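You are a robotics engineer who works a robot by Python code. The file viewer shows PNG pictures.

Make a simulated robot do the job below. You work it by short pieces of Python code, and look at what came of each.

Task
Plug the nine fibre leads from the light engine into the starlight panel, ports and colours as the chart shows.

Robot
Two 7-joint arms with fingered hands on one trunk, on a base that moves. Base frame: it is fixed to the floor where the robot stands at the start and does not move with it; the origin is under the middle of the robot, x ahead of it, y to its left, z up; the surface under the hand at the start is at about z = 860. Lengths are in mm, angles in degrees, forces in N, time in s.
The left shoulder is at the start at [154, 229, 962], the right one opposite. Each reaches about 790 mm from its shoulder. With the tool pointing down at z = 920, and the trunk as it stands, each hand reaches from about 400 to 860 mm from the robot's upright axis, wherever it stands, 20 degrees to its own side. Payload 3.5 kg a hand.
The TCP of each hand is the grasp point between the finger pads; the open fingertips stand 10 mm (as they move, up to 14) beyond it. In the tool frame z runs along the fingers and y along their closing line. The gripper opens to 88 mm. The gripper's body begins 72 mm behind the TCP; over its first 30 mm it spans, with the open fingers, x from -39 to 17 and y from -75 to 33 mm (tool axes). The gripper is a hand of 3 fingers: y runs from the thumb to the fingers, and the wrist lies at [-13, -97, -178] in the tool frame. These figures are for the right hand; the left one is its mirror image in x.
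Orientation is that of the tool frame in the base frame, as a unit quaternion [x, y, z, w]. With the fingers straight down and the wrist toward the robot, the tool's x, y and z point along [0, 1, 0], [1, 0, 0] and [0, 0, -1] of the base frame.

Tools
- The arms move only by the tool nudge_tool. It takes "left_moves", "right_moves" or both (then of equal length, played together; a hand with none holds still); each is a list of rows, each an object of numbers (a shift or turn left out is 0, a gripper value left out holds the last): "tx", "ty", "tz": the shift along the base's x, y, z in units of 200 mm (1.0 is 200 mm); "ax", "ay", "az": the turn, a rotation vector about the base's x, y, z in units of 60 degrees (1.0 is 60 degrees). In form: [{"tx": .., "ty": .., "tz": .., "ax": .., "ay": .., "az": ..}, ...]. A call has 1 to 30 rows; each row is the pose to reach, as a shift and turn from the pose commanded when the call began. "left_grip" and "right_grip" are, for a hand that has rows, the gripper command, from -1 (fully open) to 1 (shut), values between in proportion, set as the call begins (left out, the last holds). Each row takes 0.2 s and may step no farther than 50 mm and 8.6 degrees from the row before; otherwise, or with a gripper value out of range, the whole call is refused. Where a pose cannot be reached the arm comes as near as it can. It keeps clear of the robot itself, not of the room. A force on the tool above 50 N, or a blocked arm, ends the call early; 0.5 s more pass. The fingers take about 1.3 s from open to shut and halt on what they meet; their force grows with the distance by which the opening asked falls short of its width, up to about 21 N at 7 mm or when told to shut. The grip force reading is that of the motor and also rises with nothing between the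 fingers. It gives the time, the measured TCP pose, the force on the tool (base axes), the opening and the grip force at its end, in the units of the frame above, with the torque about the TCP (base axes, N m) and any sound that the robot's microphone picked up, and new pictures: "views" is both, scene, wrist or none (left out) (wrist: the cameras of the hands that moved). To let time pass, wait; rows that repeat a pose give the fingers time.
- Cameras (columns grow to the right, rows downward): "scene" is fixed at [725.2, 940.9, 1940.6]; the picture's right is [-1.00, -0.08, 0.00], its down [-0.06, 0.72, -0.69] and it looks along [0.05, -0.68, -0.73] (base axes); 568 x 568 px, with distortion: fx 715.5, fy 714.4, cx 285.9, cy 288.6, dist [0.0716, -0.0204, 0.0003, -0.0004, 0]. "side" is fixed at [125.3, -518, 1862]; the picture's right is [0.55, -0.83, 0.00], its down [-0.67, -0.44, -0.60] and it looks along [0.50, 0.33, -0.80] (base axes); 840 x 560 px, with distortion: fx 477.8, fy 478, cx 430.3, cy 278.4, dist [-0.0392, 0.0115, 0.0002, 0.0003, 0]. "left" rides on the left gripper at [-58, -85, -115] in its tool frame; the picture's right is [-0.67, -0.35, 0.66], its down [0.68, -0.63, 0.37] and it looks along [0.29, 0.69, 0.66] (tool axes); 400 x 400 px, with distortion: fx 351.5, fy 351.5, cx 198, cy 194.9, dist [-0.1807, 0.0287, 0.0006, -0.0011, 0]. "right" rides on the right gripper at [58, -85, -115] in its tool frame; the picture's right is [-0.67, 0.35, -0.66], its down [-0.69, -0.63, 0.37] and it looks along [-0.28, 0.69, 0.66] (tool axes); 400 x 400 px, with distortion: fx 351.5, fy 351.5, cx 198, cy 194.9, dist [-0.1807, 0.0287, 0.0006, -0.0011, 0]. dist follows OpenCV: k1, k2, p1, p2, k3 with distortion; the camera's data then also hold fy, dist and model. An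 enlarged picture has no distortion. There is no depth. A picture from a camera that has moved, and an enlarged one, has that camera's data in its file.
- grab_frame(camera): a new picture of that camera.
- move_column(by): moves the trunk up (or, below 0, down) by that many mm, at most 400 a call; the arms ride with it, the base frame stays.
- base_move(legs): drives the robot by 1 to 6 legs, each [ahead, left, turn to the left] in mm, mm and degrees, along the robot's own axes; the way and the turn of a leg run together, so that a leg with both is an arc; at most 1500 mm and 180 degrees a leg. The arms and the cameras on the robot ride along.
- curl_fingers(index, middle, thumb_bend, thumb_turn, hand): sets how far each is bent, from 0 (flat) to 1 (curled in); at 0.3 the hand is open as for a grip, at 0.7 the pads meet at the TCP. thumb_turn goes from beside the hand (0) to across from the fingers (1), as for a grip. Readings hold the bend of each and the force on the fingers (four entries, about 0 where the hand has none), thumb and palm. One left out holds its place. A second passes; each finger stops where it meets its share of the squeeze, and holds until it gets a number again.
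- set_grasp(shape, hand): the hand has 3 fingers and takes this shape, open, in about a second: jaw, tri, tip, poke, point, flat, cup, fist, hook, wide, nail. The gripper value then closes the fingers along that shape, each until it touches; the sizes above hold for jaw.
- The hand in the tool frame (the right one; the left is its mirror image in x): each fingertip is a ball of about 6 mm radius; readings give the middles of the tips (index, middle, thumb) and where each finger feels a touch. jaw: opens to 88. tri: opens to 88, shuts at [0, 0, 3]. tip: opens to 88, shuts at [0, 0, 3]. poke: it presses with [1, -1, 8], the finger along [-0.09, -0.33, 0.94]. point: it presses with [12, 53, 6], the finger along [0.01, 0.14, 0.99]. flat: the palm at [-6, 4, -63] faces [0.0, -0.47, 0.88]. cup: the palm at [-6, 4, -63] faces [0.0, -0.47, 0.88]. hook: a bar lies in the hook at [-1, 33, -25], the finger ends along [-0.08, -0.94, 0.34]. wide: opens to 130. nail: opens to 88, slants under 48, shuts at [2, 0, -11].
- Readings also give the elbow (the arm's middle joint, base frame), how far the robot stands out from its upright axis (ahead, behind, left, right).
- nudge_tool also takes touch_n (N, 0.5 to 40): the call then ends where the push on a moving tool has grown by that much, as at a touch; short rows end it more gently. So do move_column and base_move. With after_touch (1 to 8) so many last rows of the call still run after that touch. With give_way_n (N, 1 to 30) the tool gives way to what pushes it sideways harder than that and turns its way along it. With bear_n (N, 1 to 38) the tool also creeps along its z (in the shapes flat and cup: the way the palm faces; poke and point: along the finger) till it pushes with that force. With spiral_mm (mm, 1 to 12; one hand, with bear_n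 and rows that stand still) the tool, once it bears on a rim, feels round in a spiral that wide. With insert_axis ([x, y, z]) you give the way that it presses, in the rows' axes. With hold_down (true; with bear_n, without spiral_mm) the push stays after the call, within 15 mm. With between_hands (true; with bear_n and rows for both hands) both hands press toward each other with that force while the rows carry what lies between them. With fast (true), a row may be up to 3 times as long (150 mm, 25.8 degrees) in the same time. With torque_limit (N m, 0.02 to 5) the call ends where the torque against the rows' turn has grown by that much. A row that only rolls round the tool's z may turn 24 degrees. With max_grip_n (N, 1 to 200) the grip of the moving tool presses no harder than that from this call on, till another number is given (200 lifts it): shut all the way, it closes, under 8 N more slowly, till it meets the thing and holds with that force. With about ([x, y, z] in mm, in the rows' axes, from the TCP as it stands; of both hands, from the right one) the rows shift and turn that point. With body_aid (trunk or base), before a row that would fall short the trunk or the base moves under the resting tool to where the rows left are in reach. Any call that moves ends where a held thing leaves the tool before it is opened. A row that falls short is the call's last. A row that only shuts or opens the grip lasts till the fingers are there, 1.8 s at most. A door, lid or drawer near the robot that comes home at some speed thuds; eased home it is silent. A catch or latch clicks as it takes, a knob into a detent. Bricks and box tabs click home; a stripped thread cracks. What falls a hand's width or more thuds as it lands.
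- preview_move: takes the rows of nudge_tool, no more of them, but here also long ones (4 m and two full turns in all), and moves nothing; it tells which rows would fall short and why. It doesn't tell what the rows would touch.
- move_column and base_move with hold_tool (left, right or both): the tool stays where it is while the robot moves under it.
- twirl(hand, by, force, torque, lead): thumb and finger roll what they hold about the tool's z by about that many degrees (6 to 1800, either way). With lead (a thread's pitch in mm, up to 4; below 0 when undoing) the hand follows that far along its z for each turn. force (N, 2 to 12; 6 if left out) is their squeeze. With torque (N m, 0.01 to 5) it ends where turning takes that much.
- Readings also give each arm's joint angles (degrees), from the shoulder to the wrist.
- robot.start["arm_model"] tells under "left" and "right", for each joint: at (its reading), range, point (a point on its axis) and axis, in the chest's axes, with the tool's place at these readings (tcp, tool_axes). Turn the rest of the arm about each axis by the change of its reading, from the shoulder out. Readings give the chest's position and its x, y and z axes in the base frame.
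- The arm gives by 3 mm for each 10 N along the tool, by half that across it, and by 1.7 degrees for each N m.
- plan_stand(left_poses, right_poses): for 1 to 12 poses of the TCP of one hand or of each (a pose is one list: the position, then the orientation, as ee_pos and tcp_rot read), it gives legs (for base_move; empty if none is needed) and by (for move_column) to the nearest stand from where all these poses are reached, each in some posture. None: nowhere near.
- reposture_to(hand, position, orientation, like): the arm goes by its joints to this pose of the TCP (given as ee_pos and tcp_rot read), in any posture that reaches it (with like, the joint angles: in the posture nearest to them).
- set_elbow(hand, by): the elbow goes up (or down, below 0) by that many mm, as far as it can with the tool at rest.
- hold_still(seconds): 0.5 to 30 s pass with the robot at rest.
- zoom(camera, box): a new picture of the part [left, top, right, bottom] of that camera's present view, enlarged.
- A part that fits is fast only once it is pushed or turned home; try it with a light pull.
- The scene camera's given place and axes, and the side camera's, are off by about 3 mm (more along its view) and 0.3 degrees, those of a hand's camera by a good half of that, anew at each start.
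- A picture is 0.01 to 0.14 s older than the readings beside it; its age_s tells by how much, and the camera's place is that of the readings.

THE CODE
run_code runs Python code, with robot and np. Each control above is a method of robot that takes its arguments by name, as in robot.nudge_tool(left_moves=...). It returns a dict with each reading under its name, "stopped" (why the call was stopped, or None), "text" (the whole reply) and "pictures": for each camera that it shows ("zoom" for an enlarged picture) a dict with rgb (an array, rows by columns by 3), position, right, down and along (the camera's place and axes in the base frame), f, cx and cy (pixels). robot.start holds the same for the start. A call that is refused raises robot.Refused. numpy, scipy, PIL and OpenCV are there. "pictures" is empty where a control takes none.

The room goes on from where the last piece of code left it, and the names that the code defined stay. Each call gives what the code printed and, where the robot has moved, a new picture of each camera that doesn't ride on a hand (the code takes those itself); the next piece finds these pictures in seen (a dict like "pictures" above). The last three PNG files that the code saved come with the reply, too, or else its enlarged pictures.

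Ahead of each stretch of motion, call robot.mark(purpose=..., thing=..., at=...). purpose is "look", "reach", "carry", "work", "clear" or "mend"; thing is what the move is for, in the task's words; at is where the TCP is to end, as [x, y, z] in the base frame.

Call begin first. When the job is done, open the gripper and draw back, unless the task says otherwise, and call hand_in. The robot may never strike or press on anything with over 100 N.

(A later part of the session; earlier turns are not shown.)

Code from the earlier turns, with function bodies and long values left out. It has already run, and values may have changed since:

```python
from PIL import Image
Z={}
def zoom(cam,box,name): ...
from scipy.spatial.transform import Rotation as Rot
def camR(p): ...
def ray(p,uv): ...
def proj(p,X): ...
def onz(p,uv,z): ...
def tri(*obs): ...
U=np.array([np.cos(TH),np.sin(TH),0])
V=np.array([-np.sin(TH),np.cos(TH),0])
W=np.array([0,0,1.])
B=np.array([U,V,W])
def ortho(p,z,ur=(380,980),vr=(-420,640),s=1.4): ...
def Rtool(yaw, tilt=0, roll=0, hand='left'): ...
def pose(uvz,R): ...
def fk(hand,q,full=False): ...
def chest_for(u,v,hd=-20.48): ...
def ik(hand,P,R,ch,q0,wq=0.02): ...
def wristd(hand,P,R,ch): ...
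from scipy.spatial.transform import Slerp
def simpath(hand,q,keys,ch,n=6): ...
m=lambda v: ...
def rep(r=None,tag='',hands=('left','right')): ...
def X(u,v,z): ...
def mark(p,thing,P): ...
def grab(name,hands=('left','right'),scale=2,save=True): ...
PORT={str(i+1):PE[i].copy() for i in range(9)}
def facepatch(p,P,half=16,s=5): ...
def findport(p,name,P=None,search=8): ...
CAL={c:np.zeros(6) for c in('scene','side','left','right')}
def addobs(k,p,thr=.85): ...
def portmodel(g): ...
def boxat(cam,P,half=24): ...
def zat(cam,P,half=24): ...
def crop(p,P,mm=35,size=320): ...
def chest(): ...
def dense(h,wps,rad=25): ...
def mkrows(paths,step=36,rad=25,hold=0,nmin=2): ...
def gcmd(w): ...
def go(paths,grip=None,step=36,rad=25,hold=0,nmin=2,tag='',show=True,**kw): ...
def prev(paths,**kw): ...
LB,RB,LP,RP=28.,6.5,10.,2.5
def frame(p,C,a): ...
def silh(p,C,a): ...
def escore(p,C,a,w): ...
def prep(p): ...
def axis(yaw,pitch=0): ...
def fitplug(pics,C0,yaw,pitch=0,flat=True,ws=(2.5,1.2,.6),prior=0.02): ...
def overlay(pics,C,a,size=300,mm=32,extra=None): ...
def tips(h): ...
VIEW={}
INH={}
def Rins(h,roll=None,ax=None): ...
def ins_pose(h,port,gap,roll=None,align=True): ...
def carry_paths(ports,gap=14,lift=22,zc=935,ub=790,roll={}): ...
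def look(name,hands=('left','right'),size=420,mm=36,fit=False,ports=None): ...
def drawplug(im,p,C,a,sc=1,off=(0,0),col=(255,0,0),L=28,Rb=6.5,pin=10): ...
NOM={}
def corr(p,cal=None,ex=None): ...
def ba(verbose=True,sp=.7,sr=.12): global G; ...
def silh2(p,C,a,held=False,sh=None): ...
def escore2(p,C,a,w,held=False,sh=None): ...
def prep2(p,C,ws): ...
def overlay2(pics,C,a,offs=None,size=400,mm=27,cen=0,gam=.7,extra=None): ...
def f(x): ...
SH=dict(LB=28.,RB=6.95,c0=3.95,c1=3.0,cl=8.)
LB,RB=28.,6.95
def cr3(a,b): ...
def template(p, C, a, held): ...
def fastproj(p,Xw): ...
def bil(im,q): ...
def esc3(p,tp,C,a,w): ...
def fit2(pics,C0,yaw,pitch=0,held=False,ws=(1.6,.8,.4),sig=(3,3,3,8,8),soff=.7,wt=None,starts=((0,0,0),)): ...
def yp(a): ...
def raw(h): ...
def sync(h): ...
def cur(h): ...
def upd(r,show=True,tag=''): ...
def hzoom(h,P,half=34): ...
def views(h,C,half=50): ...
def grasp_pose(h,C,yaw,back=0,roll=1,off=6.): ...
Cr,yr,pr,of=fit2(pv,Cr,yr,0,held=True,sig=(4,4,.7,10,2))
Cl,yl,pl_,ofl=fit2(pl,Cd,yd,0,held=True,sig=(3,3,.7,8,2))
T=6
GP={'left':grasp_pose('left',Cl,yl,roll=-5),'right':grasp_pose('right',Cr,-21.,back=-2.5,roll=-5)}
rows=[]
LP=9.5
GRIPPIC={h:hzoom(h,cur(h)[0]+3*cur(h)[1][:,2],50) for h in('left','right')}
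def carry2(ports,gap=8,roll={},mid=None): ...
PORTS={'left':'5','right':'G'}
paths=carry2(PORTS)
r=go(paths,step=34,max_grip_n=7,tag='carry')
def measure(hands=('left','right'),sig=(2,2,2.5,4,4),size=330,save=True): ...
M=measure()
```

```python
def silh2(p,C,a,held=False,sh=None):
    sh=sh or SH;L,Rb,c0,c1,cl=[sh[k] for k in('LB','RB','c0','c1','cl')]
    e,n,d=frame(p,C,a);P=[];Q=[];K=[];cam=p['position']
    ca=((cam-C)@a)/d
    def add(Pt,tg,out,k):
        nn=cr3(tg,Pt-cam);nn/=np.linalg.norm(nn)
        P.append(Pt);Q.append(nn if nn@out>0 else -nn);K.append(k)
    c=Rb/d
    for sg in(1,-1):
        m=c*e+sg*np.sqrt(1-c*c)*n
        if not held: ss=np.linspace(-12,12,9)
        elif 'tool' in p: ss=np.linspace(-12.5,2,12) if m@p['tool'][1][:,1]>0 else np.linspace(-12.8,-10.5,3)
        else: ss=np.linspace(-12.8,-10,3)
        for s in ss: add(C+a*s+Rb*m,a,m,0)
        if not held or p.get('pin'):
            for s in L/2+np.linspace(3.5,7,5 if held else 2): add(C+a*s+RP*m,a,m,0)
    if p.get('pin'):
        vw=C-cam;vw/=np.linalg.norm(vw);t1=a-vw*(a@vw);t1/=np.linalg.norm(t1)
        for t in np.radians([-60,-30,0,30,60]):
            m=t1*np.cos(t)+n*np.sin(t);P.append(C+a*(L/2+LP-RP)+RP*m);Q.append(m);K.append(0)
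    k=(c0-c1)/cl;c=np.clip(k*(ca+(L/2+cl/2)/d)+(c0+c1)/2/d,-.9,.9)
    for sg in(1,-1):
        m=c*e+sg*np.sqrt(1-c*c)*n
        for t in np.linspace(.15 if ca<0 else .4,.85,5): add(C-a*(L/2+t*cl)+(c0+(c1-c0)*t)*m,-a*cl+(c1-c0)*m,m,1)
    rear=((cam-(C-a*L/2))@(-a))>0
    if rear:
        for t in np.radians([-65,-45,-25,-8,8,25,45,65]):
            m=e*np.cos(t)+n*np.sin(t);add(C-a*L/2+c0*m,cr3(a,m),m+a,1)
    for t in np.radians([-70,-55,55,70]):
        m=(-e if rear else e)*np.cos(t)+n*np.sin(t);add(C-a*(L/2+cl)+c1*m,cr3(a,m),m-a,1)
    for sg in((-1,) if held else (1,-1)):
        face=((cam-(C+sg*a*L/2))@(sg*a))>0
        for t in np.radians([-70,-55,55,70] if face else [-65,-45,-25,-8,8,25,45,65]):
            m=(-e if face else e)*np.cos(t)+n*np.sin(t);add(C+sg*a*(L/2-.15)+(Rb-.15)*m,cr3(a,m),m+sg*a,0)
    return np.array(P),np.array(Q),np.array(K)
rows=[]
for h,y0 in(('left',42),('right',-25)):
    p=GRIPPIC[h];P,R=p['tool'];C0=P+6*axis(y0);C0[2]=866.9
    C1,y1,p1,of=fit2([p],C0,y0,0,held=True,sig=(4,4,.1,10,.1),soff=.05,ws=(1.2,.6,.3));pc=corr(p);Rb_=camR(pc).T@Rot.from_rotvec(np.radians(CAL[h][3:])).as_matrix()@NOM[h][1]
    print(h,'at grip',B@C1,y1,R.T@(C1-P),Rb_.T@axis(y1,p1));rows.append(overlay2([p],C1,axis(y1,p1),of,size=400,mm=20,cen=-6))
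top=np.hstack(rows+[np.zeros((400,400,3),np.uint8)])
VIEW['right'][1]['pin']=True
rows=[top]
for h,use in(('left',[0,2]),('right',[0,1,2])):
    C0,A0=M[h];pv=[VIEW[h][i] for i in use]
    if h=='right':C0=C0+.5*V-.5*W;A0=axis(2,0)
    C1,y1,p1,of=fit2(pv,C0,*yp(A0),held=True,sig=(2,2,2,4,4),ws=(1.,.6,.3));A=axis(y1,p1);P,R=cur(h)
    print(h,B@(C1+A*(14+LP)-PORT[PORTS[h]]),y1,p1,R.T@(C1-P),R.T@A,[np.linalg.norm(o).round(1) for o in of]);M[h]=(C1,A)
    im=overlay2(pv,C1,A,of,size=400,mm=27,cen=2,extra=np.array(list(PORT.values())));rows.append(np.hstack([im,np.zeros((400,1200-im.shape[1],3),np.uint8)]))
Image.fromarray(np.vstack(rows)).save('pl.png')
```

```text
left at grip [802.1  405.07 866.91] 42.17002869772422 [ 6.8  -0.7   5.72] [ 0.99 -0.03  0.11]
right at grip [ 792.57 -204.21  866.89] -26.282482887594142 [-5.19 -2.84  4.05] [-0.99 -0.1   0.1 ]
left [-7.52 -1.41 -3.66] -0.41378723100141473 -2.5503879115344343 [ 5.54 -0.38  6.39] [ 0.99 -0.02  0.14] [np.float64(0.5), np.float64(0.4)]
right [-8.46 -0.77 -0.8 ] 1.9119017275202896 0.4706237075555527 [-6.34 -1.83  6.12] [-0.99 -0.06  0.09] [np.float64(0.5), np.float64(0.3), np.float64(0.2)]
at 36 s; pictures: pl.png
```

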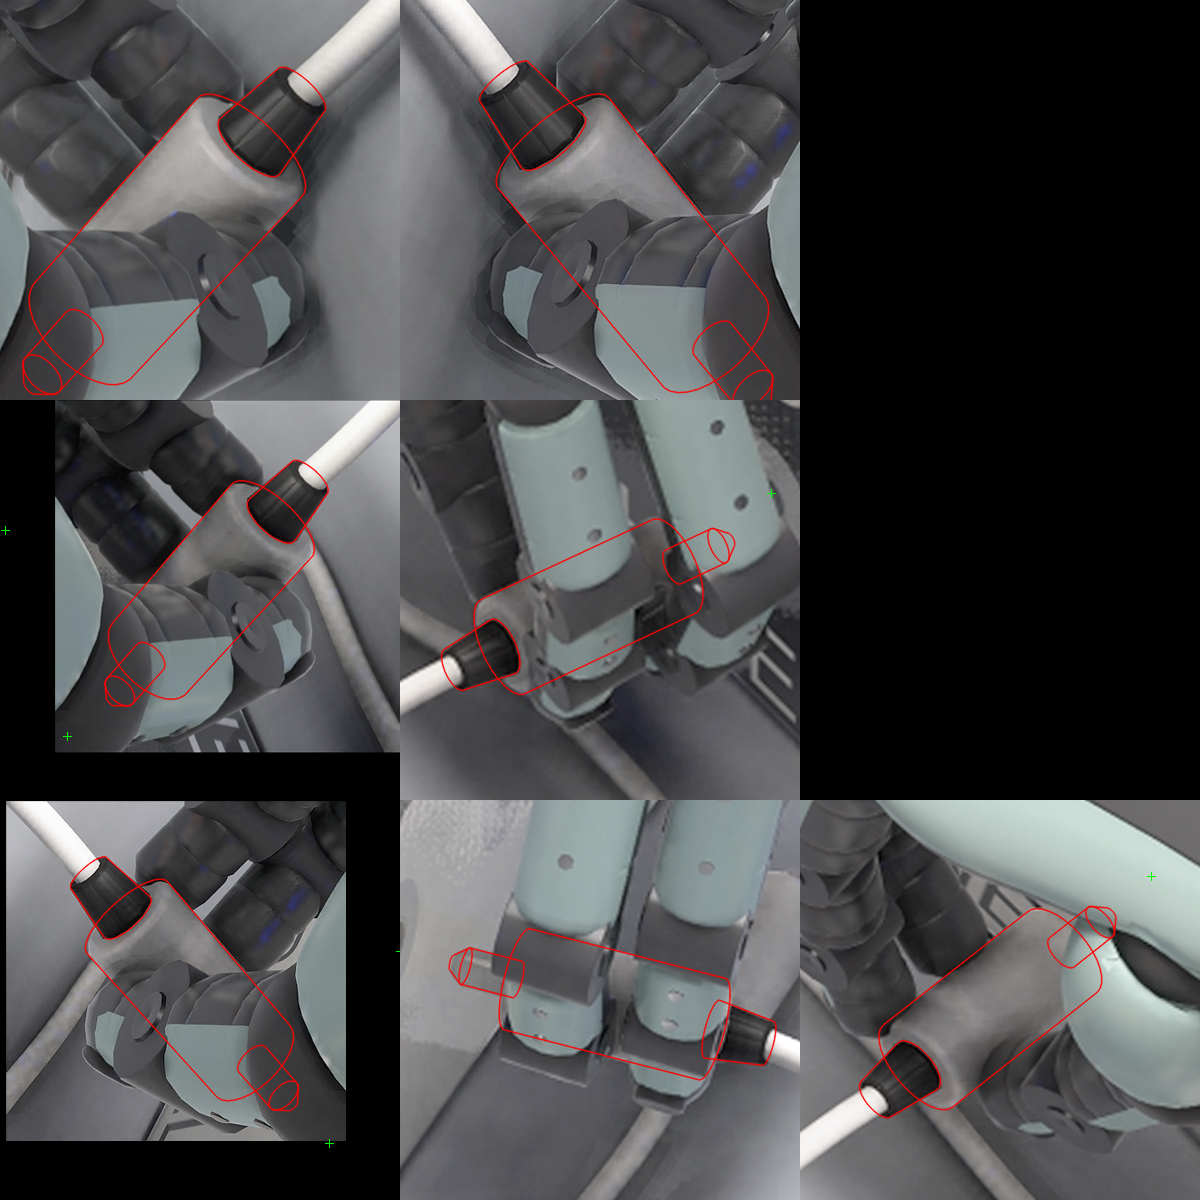

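```python
def aligned(h,d,M_=None,dv=0,dz=0):
    C,A=(M_ or M)[h];P,R=cur(h);n=np.cross(A,U);Q=Rot.from_rotvec(n).as_matrix()
    tip=C+A*(LB/2+LP)
    return PORT[PORTS[h]]+d*U+dv*V+dz*W+Q@(P-tip),Q@R
def lastrows(paths_rows): return paths_rows
def rows_from(h,poses):
    P,R=cur(h)
    return [dict(zip(('tx','ty','tz','ax','ay','az'),map(float,np.r_[(p-P)/200,Rot.from_matrix(r@R.T).as_rotvec(degrees=True)/60]))) for p,r in poses]
def nudge(poses,grip=None,tag='',**kw):
    a={h+'_moves':rows_from(h,ps) for h,ps in poses.items()}
    if grip is not None:
        for h in poses: a[h+'_grip']=grip[h] if isinstance(grip,dict) else grip
    r=robot.nudge_tool(**a,**kw);upd(r,False);rep(r,tag,hands=list(poses))
    extra=[l for l in r['text'].split('\n') if l.split(':')[0] not in r and not l.startswith('stopped')]
    if extra: print('   ',extra)
    for h in poses:
        if h+'_mean force' in r: print('    meanF',h,B@np.array(r[h+'_mean force']))
    for k in r:
        if 'sound' in k or 'heard' in k: print('    ',k,r[k])
    return r
HOME={h:aligned(h,LP) for h in('left','right')}
h='right'
mark('work','white fibre lead into panel port G',HOME[h][0])
r=nudge({h:[aligned(h,d) for d in(-5,-2,1,3.5,6,8,10,11.5,11.5,11.5)]},touch_n=9,max_grip_n=12,tag='insert')
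print('rel. to home',B@(cur(h)[0]-HOME[h][0]),r.get(h+'_touch'))
M2=measure(('right',))
```

```text
[insert] t=37.7 stopped=stopped in row 8 (right hand): the force on the tool changed by as much as was asked; the commanded pose now lies on the row's line, as far along as the tool got
   r uvz [ 849.48 -186.9   908.  ] F [-5.91 -0.18  1.6 ] w 9.5 gf 12.5 ff [6.5, 4.0, 0.0, 0.0, 10.8, 0.0]
rel. to home [-0.82  0.36 -2.02] [[7.2, 5.9, 3.1], [-8.7, 4.7, 2.6], [1.0, -7.5, 3.7]]
right tip-port [ 6.59 -1.66 -1.6 ] yaw,pitch -5.8 3.2 inhand [-4.38 -1.37  6.84] [-0.99 -0.16  0.02] off [0.5 0.7 0.4]
at 38 s; pictures: scene, side, pl.png
```

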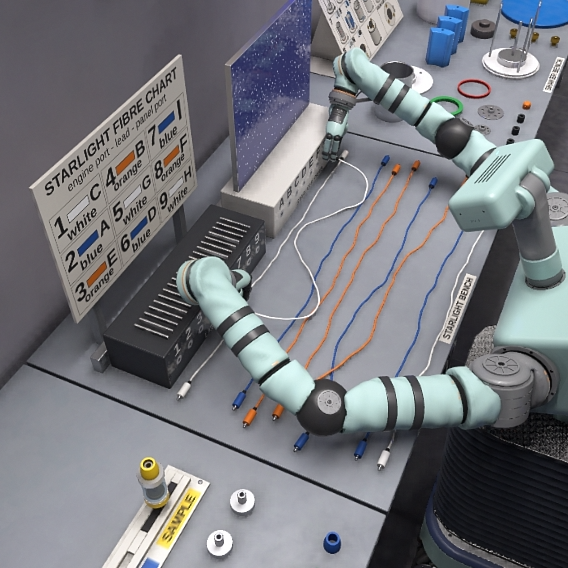

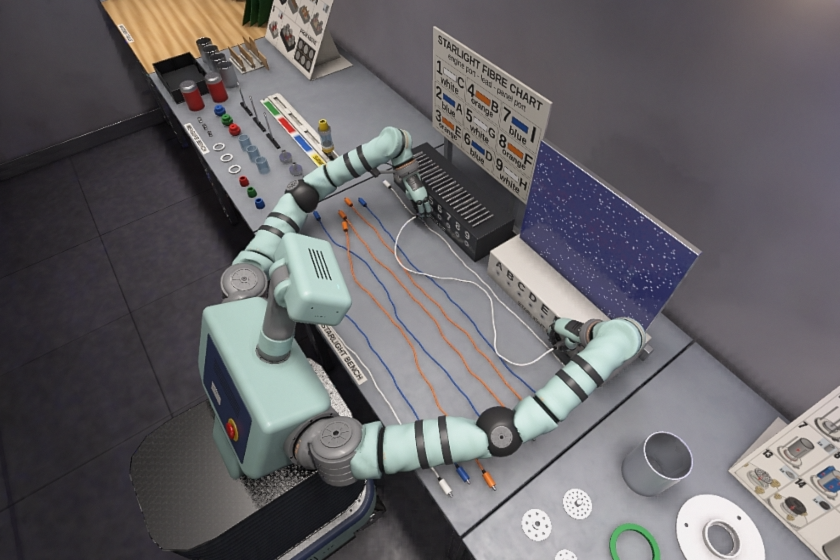

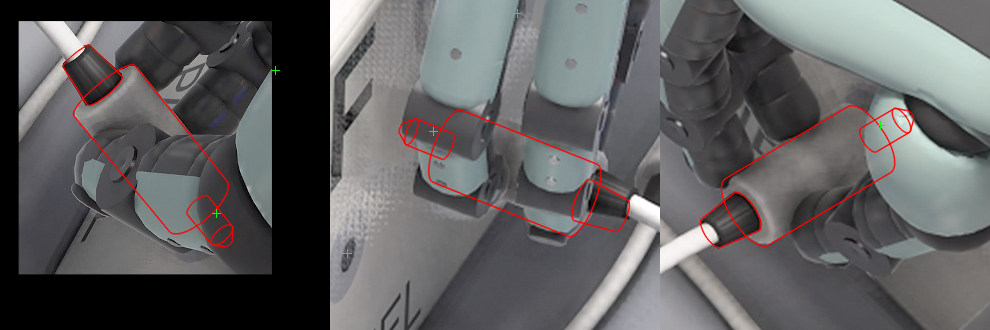

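```python
print(r['text'])
h='right';Cs=PORT['G']-(14+2)*U
C1,y1,p1,of=fit2(VIEW[h],Cs,0,0,held=True,sig=(3,1,1,4,4),ws=(1.,.6,.3),starts=((0,0,0),(-1.5,0,0),(1.5,0,0)));A=axis(y1,p1)
print(B@(C1+A*14-PORT['G']),y1,p1)
a_=overlay2(VIEW[h],C1,A,of,size=500,mm=27,cen=0,extra=np.array(list(PORT.values())))
b_=np.hstack([(255*(crop(corr(p),C1+o,27,500)[0]/255.)**.6).astype(np.uint8) for p,o in zip(VIEW[h],of)])
Image.fromarray(np.vstack([a_,b_])).save('pl.png')
```

```text
time: 37.7
left_ee_pos: [895.6, 23.8, 907.8]
left_tcp_rot: [0.981, -0.186, 0.04, 0.04]
left_ft_force: [0.2, -0.1, -0.3]
left_torque: [-0.03, 0.03, 0.0]
left_grip_width: 9.6
left_grip_force: 6.9
left_shape: jaw
left_bend: [0.66, 0.66, 0.65, 1.0]
left_finger forces: [3.6, 1.9, 0.1, 0.0, 5.5, 0.0]
left_fingertips: [[-4.7, 10.0, 2.7], [10.2, 10.5, 3.3], [0.7, -12.0, 2.1]]
left_touch: [[-4.9, 6.4, 3.7], [9.1, 6.1, 3.7], [1.7, -7.1, 3.6]]
left_joint angles: [103.7, 63.8, -46.4, 64.6, 152.7, -109.9, -26.4]
left_elbow: [720.3, 289.8, 971.7]
right_ee_pos: [730.4, -472.3, 908.0]
right_tcp_rot: [0.15, 0.987, 0.023, 0.048]
right_ft_force: [-5.6, 1.9, 1.6]
right_torque: [0.03, 0.01, -0.01]
right_grip_width: 9.5
right_grip_force: 12.5
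right_shape: jaw
right_bend: [0.67, 0.69, 0.65, 1.0]
right_finger forces: [6.5, 4.0, 0.0, 0.0, 10.8, 0.0]
right_fingertips: [[6.4, 10.1, 3.1], [-9.6, 8.0, 3.5], [1.9, -11.3, 2.1]]
right_touch: [[7.2, 5.9, 3.1], [-8.7, 4.7, 2.6], [1.0, -7.5, 3.7]]
right_joint angles: [106.8, 59.6, -40.6, 40.6, 158.4, -132.6, -30.7]
right_elbow: [446.9, -458.4, 983.8]
right joints allow a turn about the tool's z of: [200.0, -10.0]
trunk travel left (down, up): [-49.0, 406.0]
robot x, y, heading: [196.0, 51.4, -20.9]
stands out: [746.0, 247.0, 477.0, 471.0]
chest position: [288.8, 16.8, 945.1]
chest axes: [[0.8486, -0.3198, -0.4214], [0.3527, 0.9357, 0.0001], [0.3943, -0.1487, 0.9069]]
stopped in row 8 (right hand): the force on the tool changed by as much as was asked; the commanded pose now lies on the row's line, as far along as the tool got
[-3.9  -1.05 -0.4 ] -4.815436650635661 2.6377025449478286
at 38 s; pictures: pl.png
```

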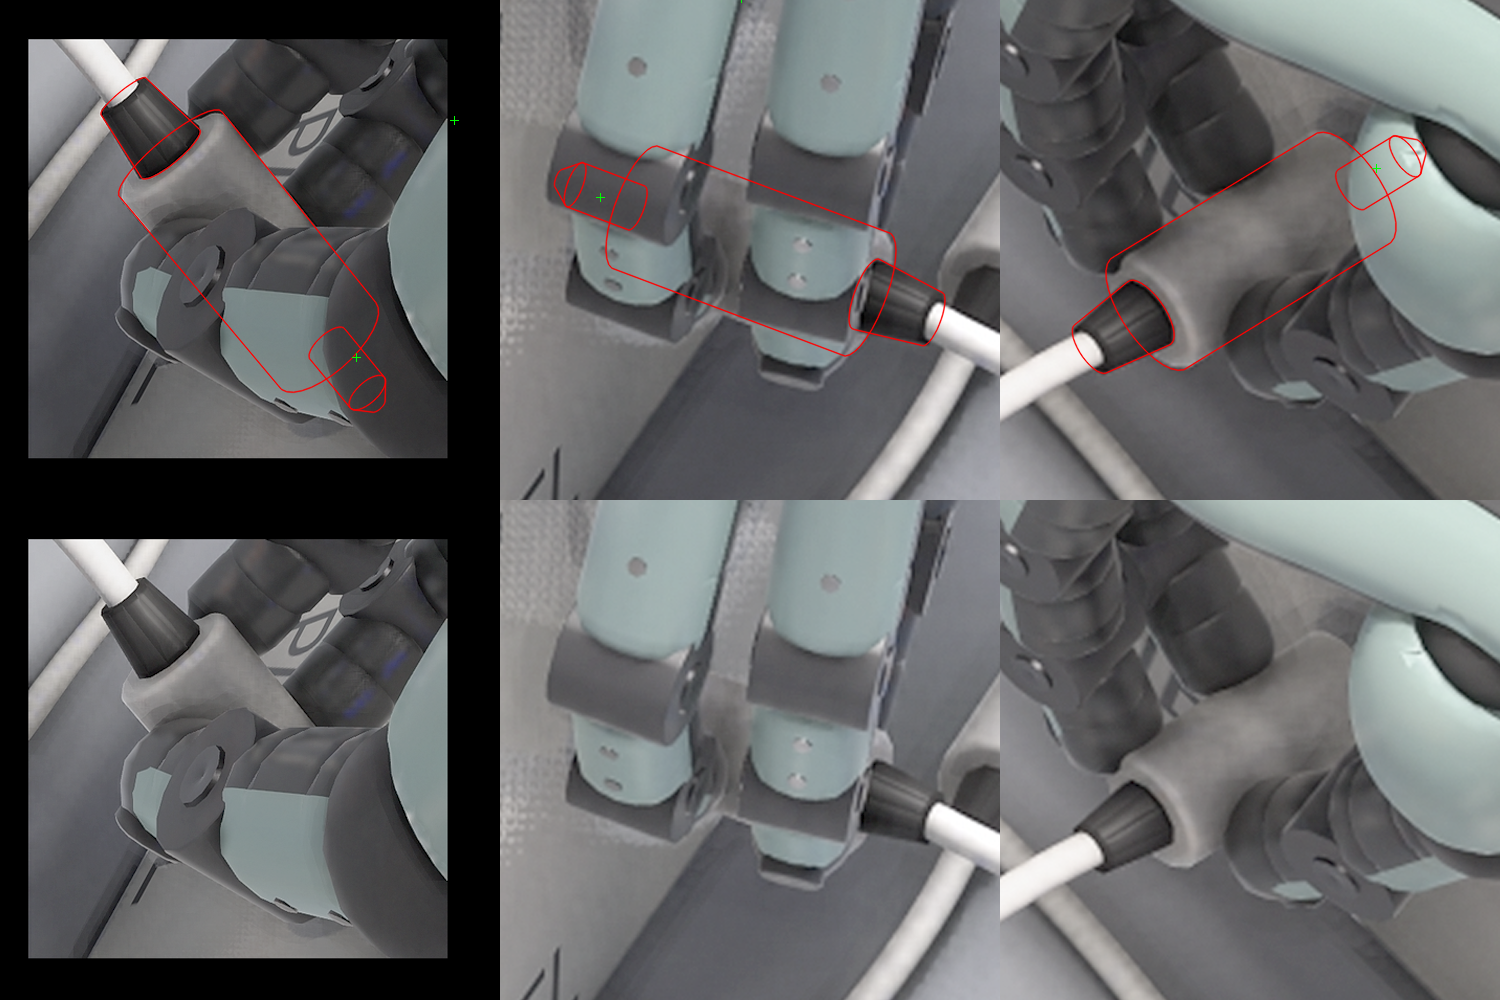

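```python
P,R=cur('right')
d=-1.2*V+1.6*W
mark('work','white fibre lead into panel port G',P+d+5*U)
r=nudge({'right':[(P+d*.7,R),(P+d+1*U,R),(P+d+2.5*U,R),(P+d+4*U,R),(P+d+5.2*U,R),(P+d+6*U,R),(P+d+6*U,R),(P+d+6*U,R)]},touch_n=11,max_grip_n=18,tag='press')
print(B@(cur('right')[0]-P),r['right_fingertips'],r.get('right_touch'))
def seated(h,port,use=(0,1,2),gap=1.,size=330,show=True):
    Cs=PORT[port]-(14+gap)*U
    pv=[hzoom(h,Cs-4*U,50) if i==0 else zat(('','scene','side')[i],Cs) for i in use]
    C1,y1,p1,of=fit2(pv,Cs,0,0,held=True,sig=(3,.8,.8,4,4),ws=(1.,.6,.3),starts=((0,0,0),(-2,0,0),(-4,0,0)));A=axis(y1,p1)
    print(h,port,'shoulder-port',B@(C1+A*14-PORT[port]),'rear',B@(C1-A*14-PORT[port]),'yaw,pitch',round(y1,1),round(p1,1))
    im=overlay2(pv,C1,A,of,size=size,mm=27,extra=np.array(list(PORT.values())))
    return np.hstack([im,np.zeros((size,3*size-im.shape[1],3),np.uint8)]),C1,A
Image.fromarray(seated('right','G',size=450)[0]).save('pl.png')
```

```text
[press] t=39.4 stopped=None
   r uvz [ 853.38 -187.04  910.6 ] F [-11.04   0.68  -1.1 ] w 7.8 gf 17.9 ff [9.9, 6.4, 0.0, 0.1, 16.2, 0.0]
    meanF right [-10.04   0.2   -0.35]
     heard snap
[ 4.13 -0.83  2.02] [[3.5, 9.1, 3.6], [-9.6, 8.0, 3.5], [1.5, -10.8, 2.8]] [[4.1, 5.8, 3.2], [-8.7, 4.9, 5.0], [1.1, -7.9, 3.2]]
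right G shoulder-port [-0.08 -0.75 -0.54] rear [-28.05   0.02   0.71] yaw,pitch -1.6 -2.6
at 39 s; pictures: scene, side, pl.png
```

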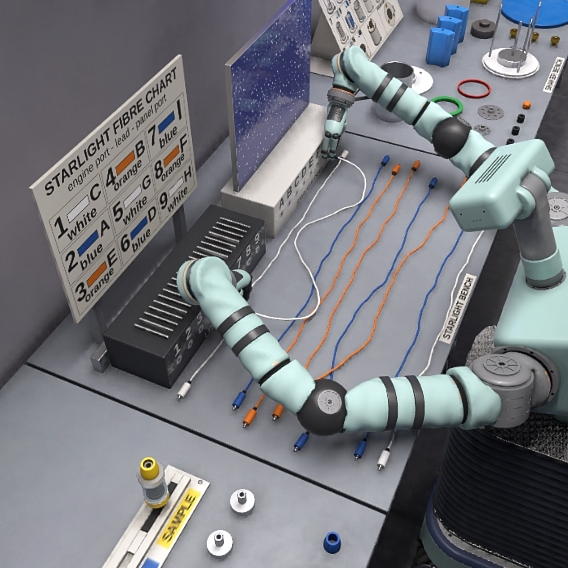

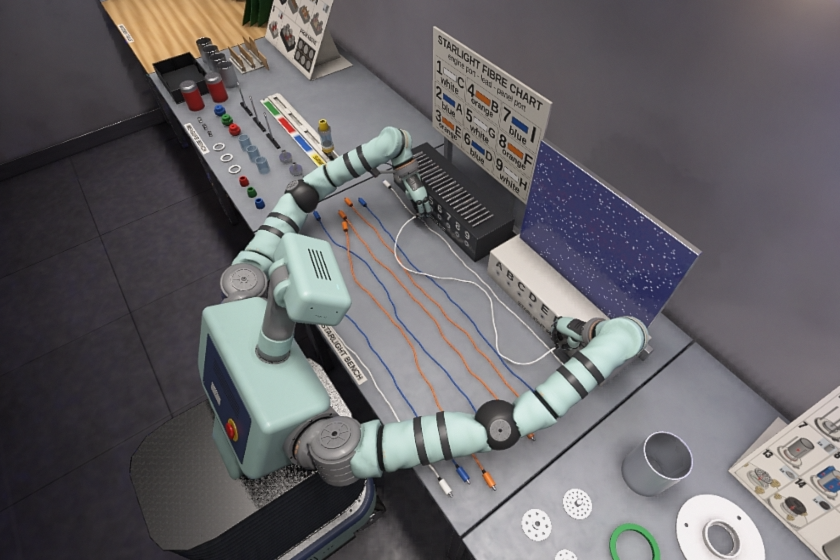

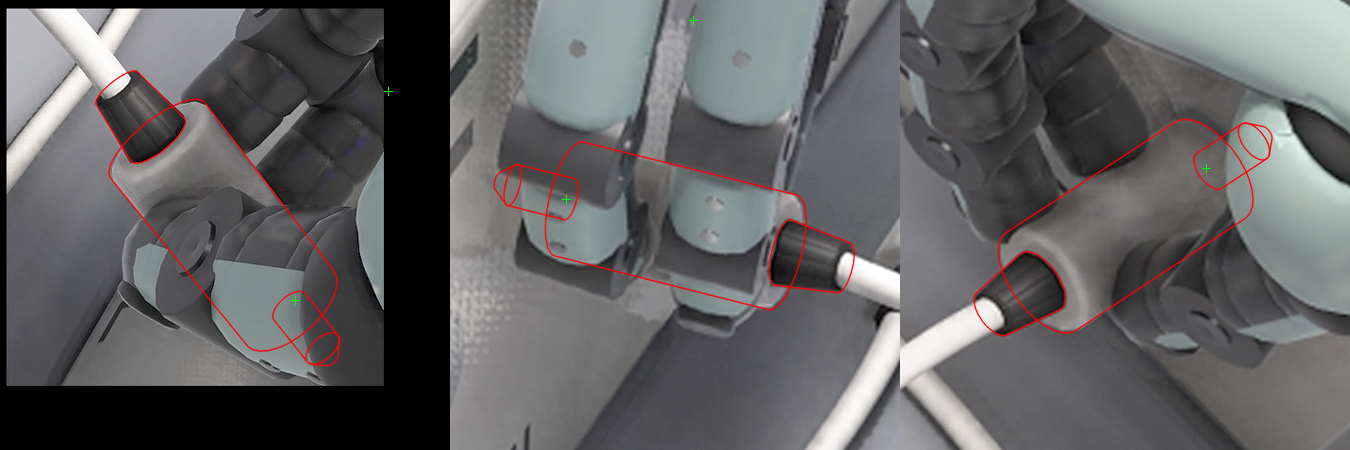

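```python
P,R=cur('right')
mark('work','white fibre lead at panel port G: light pull',P-3.6*U)
r=nudge({'right':[(P-2*U,R),(P-3.6*U,R),(P-3.6*U,R),(P-3.6*U,R)]},max_grip_n=12,tag='pull')
im,C1,A=seated('right','G',size=330)
h='left';P,R=cur(h);C0,A0=M[h];pv=[hzoom(h,C0-4*A0,50),zat('side',C0)]
C1,y1,p1,of=fit2(pv,C0,*yp(A0),held=True,sig=(2,2,2,3,3),ws=(1.,.6,.3));A=axis(y1,p1);M[h]=(C1,A)
print(h,B@(C1+A*(14+LP)-PORT[PORTS[h]]),y1,p1,R.T@(C1-P),R.T@A)
Image.fromarray(np.hstack([im,overlay2(pv,C1,A,of,size=330)])).save('pl.png')
```

```text
[pull] t=40.4 stopped=None
   r uvz [ 852.09 -186.45  910.5 ] F [-0.68 -2.18 -0.3 ] w 7.6 gf 12.6 ff [6.3, 3.7, 0.1, 0.0, 12.0, 0.0]
    meanF right [-1.81 -1.46 -0.5 ]
right G shoulder-port [ 0.   -0.55 -0.48] rear [-27.99  -1.14  -0.21] yaw,pitch 1.2 -0.6
left [-6.66 -1.77 -3.79] -1.504032846583341 -2.2658239653313648 [ 5.52 -0.51  6.63] [0.99 0.   0.14]
at 40 s; pictures: scene, side, pl.png
```

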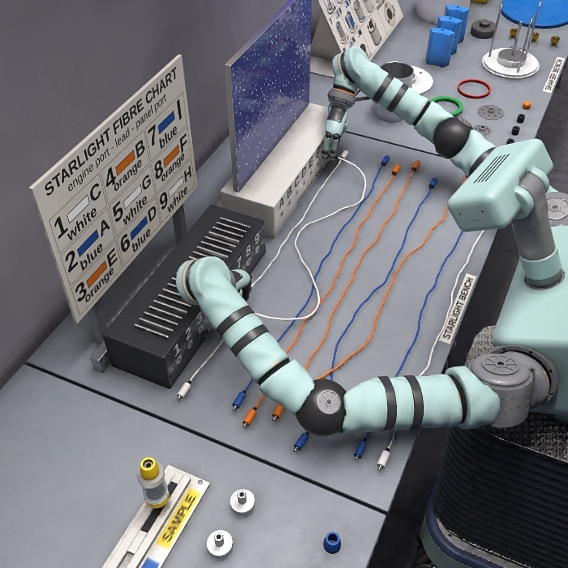

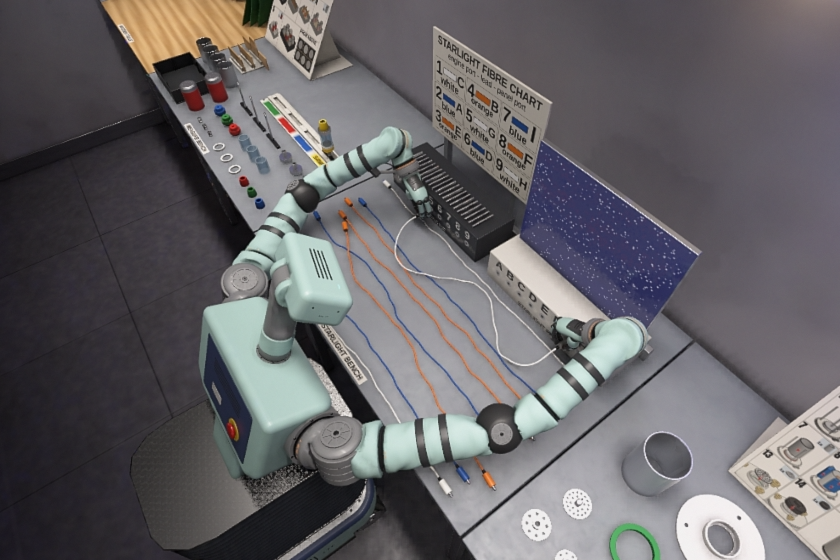

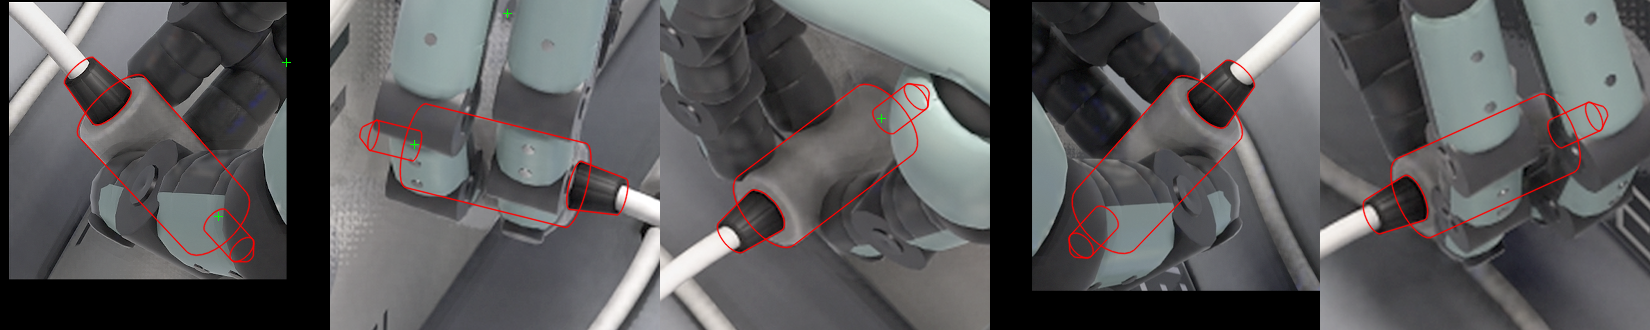

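```python
P,R=cur('right')
mark('work','white fibre lead at panel port G: light pull',P-2*U)
r=nudge({'right':[(P-2*U-.4*V,R)]*3},tag='pull')
im,C1,A=seated('right','G',size=330)
h='left';C0,A0=M[h];M[h]=(C0+.3*V+.2*W,axis(-1,-1.8))
mark('work','white fibre lead into engine port 5',aligned(h,LP)[0])
r=nudge({h:[aligned(h,d) for d in(-4,-1.5,1,3,4.5,4.5,4.5)]},touch_n=4,max_grip_n=10,tag='enter')
im2,C1,A=seated('left','5',use=(0,2),gap=5,size=330)
Image.fromarray(np.vstack([im,im2])).save('pl.png')
```

```text
[pull] t=41.1 stopped=None
   r uvz [ 850.42 -186.55  910.7 ] F [ 2.57 -3.74 -1.1 ] w 7.3 gf 11.6 ff [6.2, 3.4, 0.0, 0.1, 11.8, 0.0]
    meanF right [ 2.61 -2.32 -0.44]
right G shoulder-port [-0.22 -0.79 -0.05] rear [-28.21  -1.14  -0.75] yaw,pitch 0.7 1.4
[enter] t=42.7 stopped=None
   l uvz [842.79 336.33 911.5 ] F [-2.84 -0.1   0.6 ] w 9.6 gf 9.9 ff [5.7, 4.4, 0.0, 0.0, 9.1, 0.0]
    meanF left [-2.74 -0.05  0.36]
left 5 shoulder-port [-6.59 -0.22 -0.46] rear [-34.57   0.81   0.02] yaw,pitch -2.1 -1.0
at 43 s; pictures: scene, side, pl.png
```

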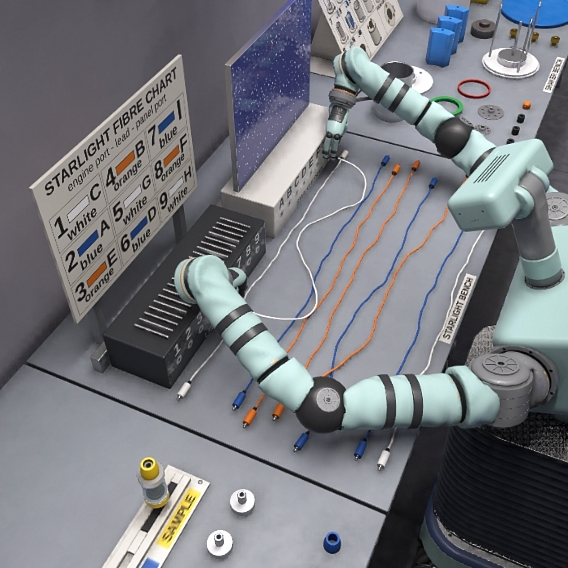

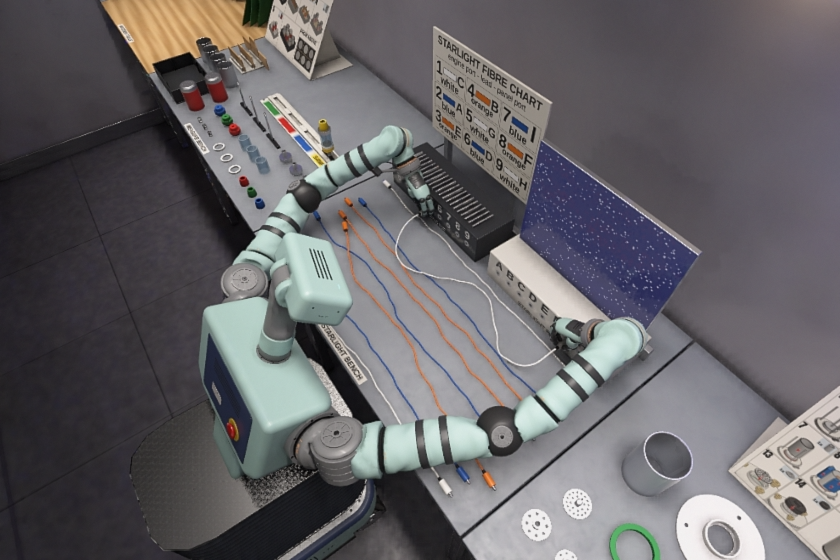

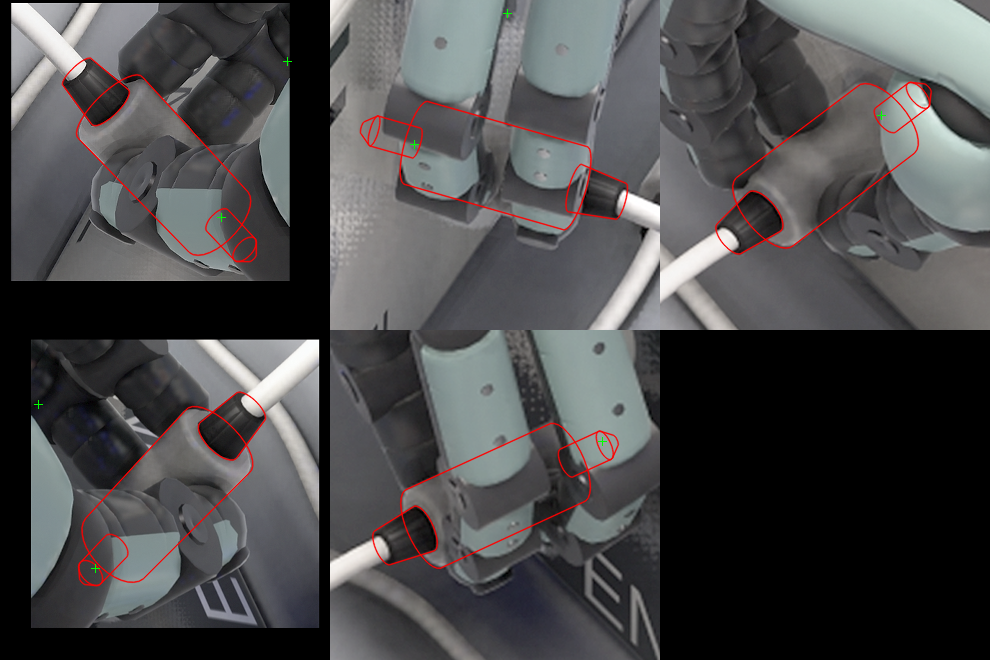

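```python
h='left';P,R=cur(h);d=-.5*V
mark('work','white fibre lead into engine port 5',P+d+8*U)
r=nudge({h:[(P+d+s*U,R) for s in(1.5,3.5,5.5,7.5,9,10.3,10.3,10.3)]},touch_n=11,max_grip_n=18,tag='press')
print(B@(cur(h)[0]-P),r[h+'_fingertips'],r.get(h+'_touch'))
im2,C1,A=seated('left','5',use=(0,2),gap=1,size=330);Image.fromarray(im2).save('pl.png')
```

```text
[press] t=44.6 stopped=None
   l uvz [851.18 335.31 910.4 ] F [-10.69  -1.11   1.3 ] w 7.4 gf 17.7 ff [10.8, 4.9, 0.0, 0.0, 15.9, 0.1]
    meanF left [-9.25 -0.16  0.24]
     heard snap
[ 8.53 -1.04 -0.29] [[-5.6, 8.5, 3.5], [9.7, 9.2, 2.6], [-2.3, -11.0, 2.8]] [[-7.2, 6.0, 3.1], [9.5, 4.7, 3.8], [-2.3, -7.1, 4.3]]
left 5 shoulder-port [ 0.3   0.68 -1.01] rear [-27.65  -0.53  -0.05] yaw,pitch 2.5 -2.0
at 45 s; pictures: scene, side, pl.png
```

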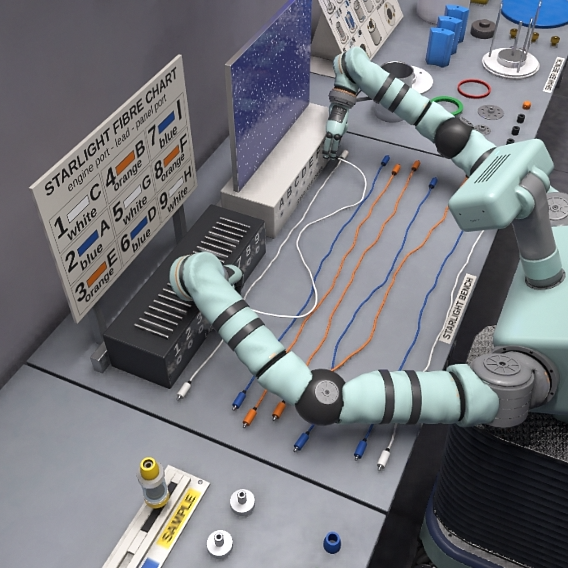

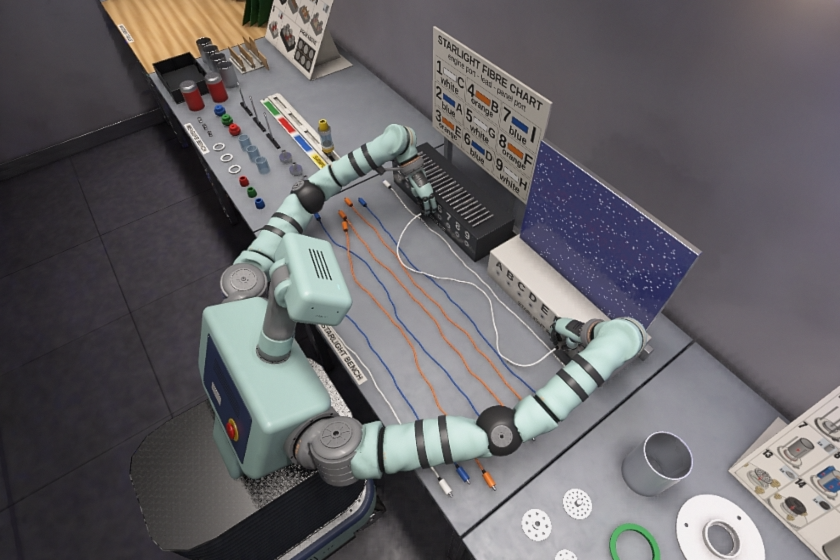

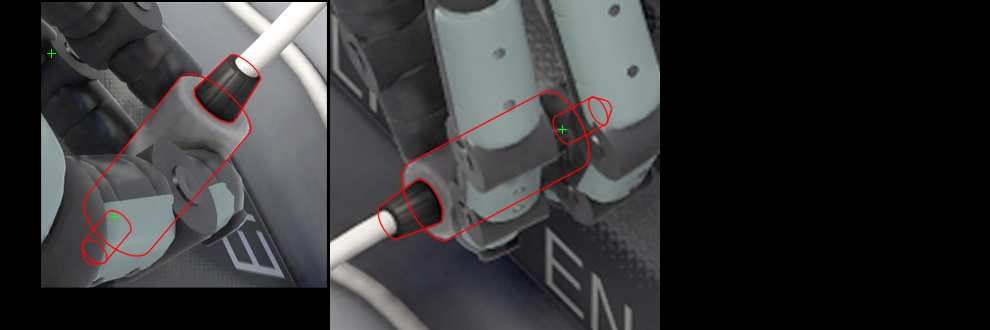

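```python
h='left';P,R=cur(h)
mark('work','white fibre lead at engine port 5: light pull',P-5.3*U)
r=nudge({h:[(P-2.7*U+.3*V,R),(P-5.3*U+.6*V,R),(P-5.3*U+.6*V,R),(P-5.3*U+.6*V,R)]},max_grip_n=12,tag='pull')
im2,C1,A=seated('left','5',use=(0,2),gap=0,size=300)
def locate(C0,yaw,pics,sig=(4,4,.3,8,.5),starts=((0,0,0),),held=False):
    C0=C0.copy();C0[2]=867.0
    C,y,pt,of=fit2(pics,C0,yaw,0,held=held,sig=sig,soff=.4,starts=starts);return C,y,overlay2(pics,C,axis(y,pt),of,size=300)
rows=[im2[:,:600]]
LW={}
for h,C0,y0,ks in(('left',X(842.8,530.7,867),90,('sc_pl1','sd_plL')),('right',X(843.6,-251.7,867),-90,('sc_plR1','sd_plR1'))):
    C,y,im=locate(C0,y0,[Z[k] for k in ks]);print(h,'start',B@C,y)
    C,y,im=locate(C,y,[zat('scene',C)] if h=='left' else [zat('scene',C),zat('side',C)]);print(h,'now',B@C,y);rows.append(im);LW[h]=(C,y)
Image.fromarray(np.hstack(rows)).save('pl.png')
print('engine left corner',B@onz(corr(Z['sc_pl1']),(31,249),860),B@onz(corr(Z['sd_eng']),(162,137),860))
```

```text
[pull] t=46.3 stopped=None
   l uvz [849.43 336.57 911.2 ] F [ 1.85 -0.38 -0.4 ] w 7.3 gf 11.9 ff [6.9, 5.1, 0.1, 0.0, 10.5, 0.0]
    meanF left [ 0.76 -0.39 -0.04]
left 5 shoulder-port [ 0.27 -0.12 -0.59] rear [-27.68   1.34   0.17] yaw,pitch -3.0 -1.6
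left start [843.21 530.34 867.01] 90.14359733575536
left now [842.99 530.2  866.95] 90.27787041337538
right start [ 843.74 -251.85  866.96] -90.05790988708874
right now [ 844.5  -252.85  866.94] -88.87951479382663
engine left corner [870.29 533.65 860.  ] [870.77 534.84 860.  ]
at 46 s; pictures: scene, side, pl.png
```

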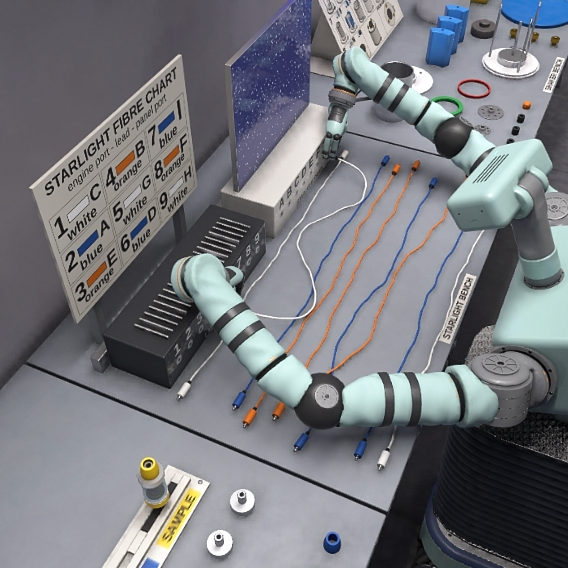

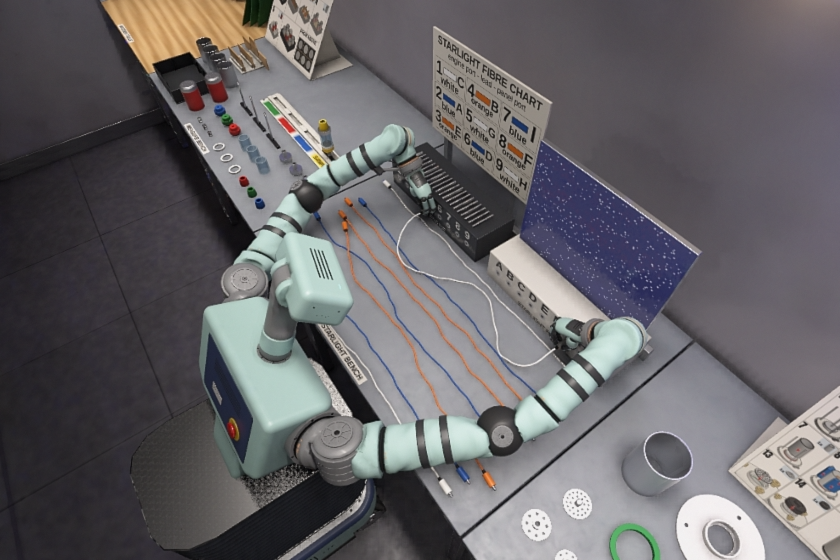

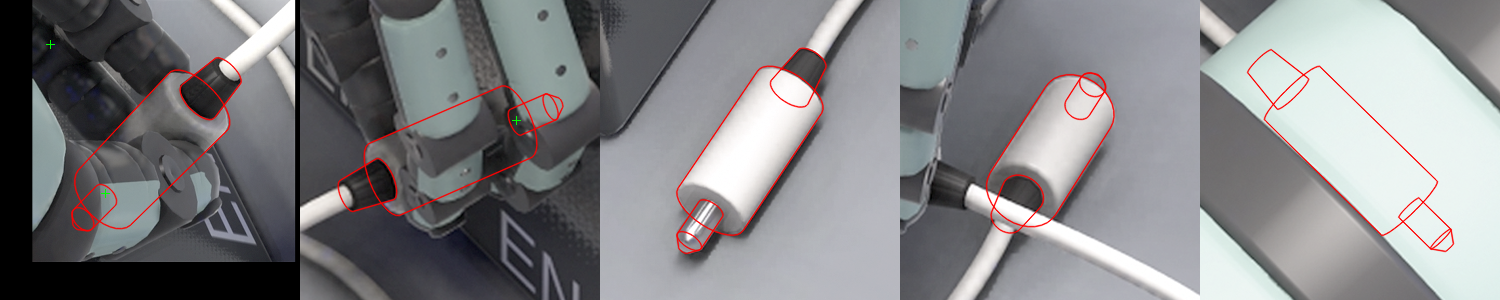

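```python
DONE=[('5','G','white')]
paths={};RK={}
for h,uu,vv in(('left',805.5,524.5),('right',807,-246)):
    P,R=cur(h);Rg=Rtool(0,T,-1,h);RK[h]=(X(uu,vv,874.5),Rg)
    sl=Slerp([0,1],Rot.from_matrix([R,Rg]));b=B@P
    paths[h]=[(P+22*W-12*U,R,12),(X(795,b[1]*.6+vv*.4,945),sl(.4).as_matrix(),80),(X(uu-5,vv,915),Rg,15),(X(uu-1,vv,895),Rg)]
def withhold(rows,n):
    z=dict(tx=0.,ty=0.,tz=0.,ax=0.,ay=0.,az=0.)
    return {k:([z]*n+v) for k,v in rows.items()}
mark('clear','white fibre lead at ports 5 and G',paths['left'][0][0])
def go2(paths,grip,pre=2,tag='',step=36,hold=0,**kw):
    rows=withhold(mkrows(paths,step,25,hold),pre)
    for h in paths: rows[h+'_grip']=grip[h] if isinstance(grip,dict) else grip
    r=robot.nudge_tool(**rows,**kw);upd(r,False);rep(r,tag,hands=list(paths))
    if 'heard' in r: print('heard',r['heard'])
    return r
mark('reach','next white fibre lead, both plugs',paths['left'][-1][0])
r=go2(paths,-1.0,pre=2,tag='to W1')
for h in paths: print(B@cur(h)[0],tips(h).round(1).tolist())
grab('a')
```

```text
[to W1] t=52.7 stopped=None
   l uvz [804.7  524.07 893.3 ] F [ 0.75 -0.57  0.  ] w 82.8 gf 0.0 ff [0.1, 0.0, 0.1, 0.0, 0.1, 0.0]
   r uvz [ 804.94 -245.7   894.9 ] F [ 0.12 -0.6  -0.1 ] w 81.3 gf 0.0 ff [0.1, 0.0, 0.0, 0.0, 0.1, 0.1]
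[804.41 524.5  893.37] [[853.4, 519.5, 891.0], [854.8, 534.3, 893.0], [754.4, 524.8, 891.1]]
[ 805.28 -244.94  894.61] [[854.2, -239.4, 893.3], [855.3, -253.4, 893.9], [755.5, -245.3, 892.9]]
at 54 s; pictures: scene, side, a.png
```

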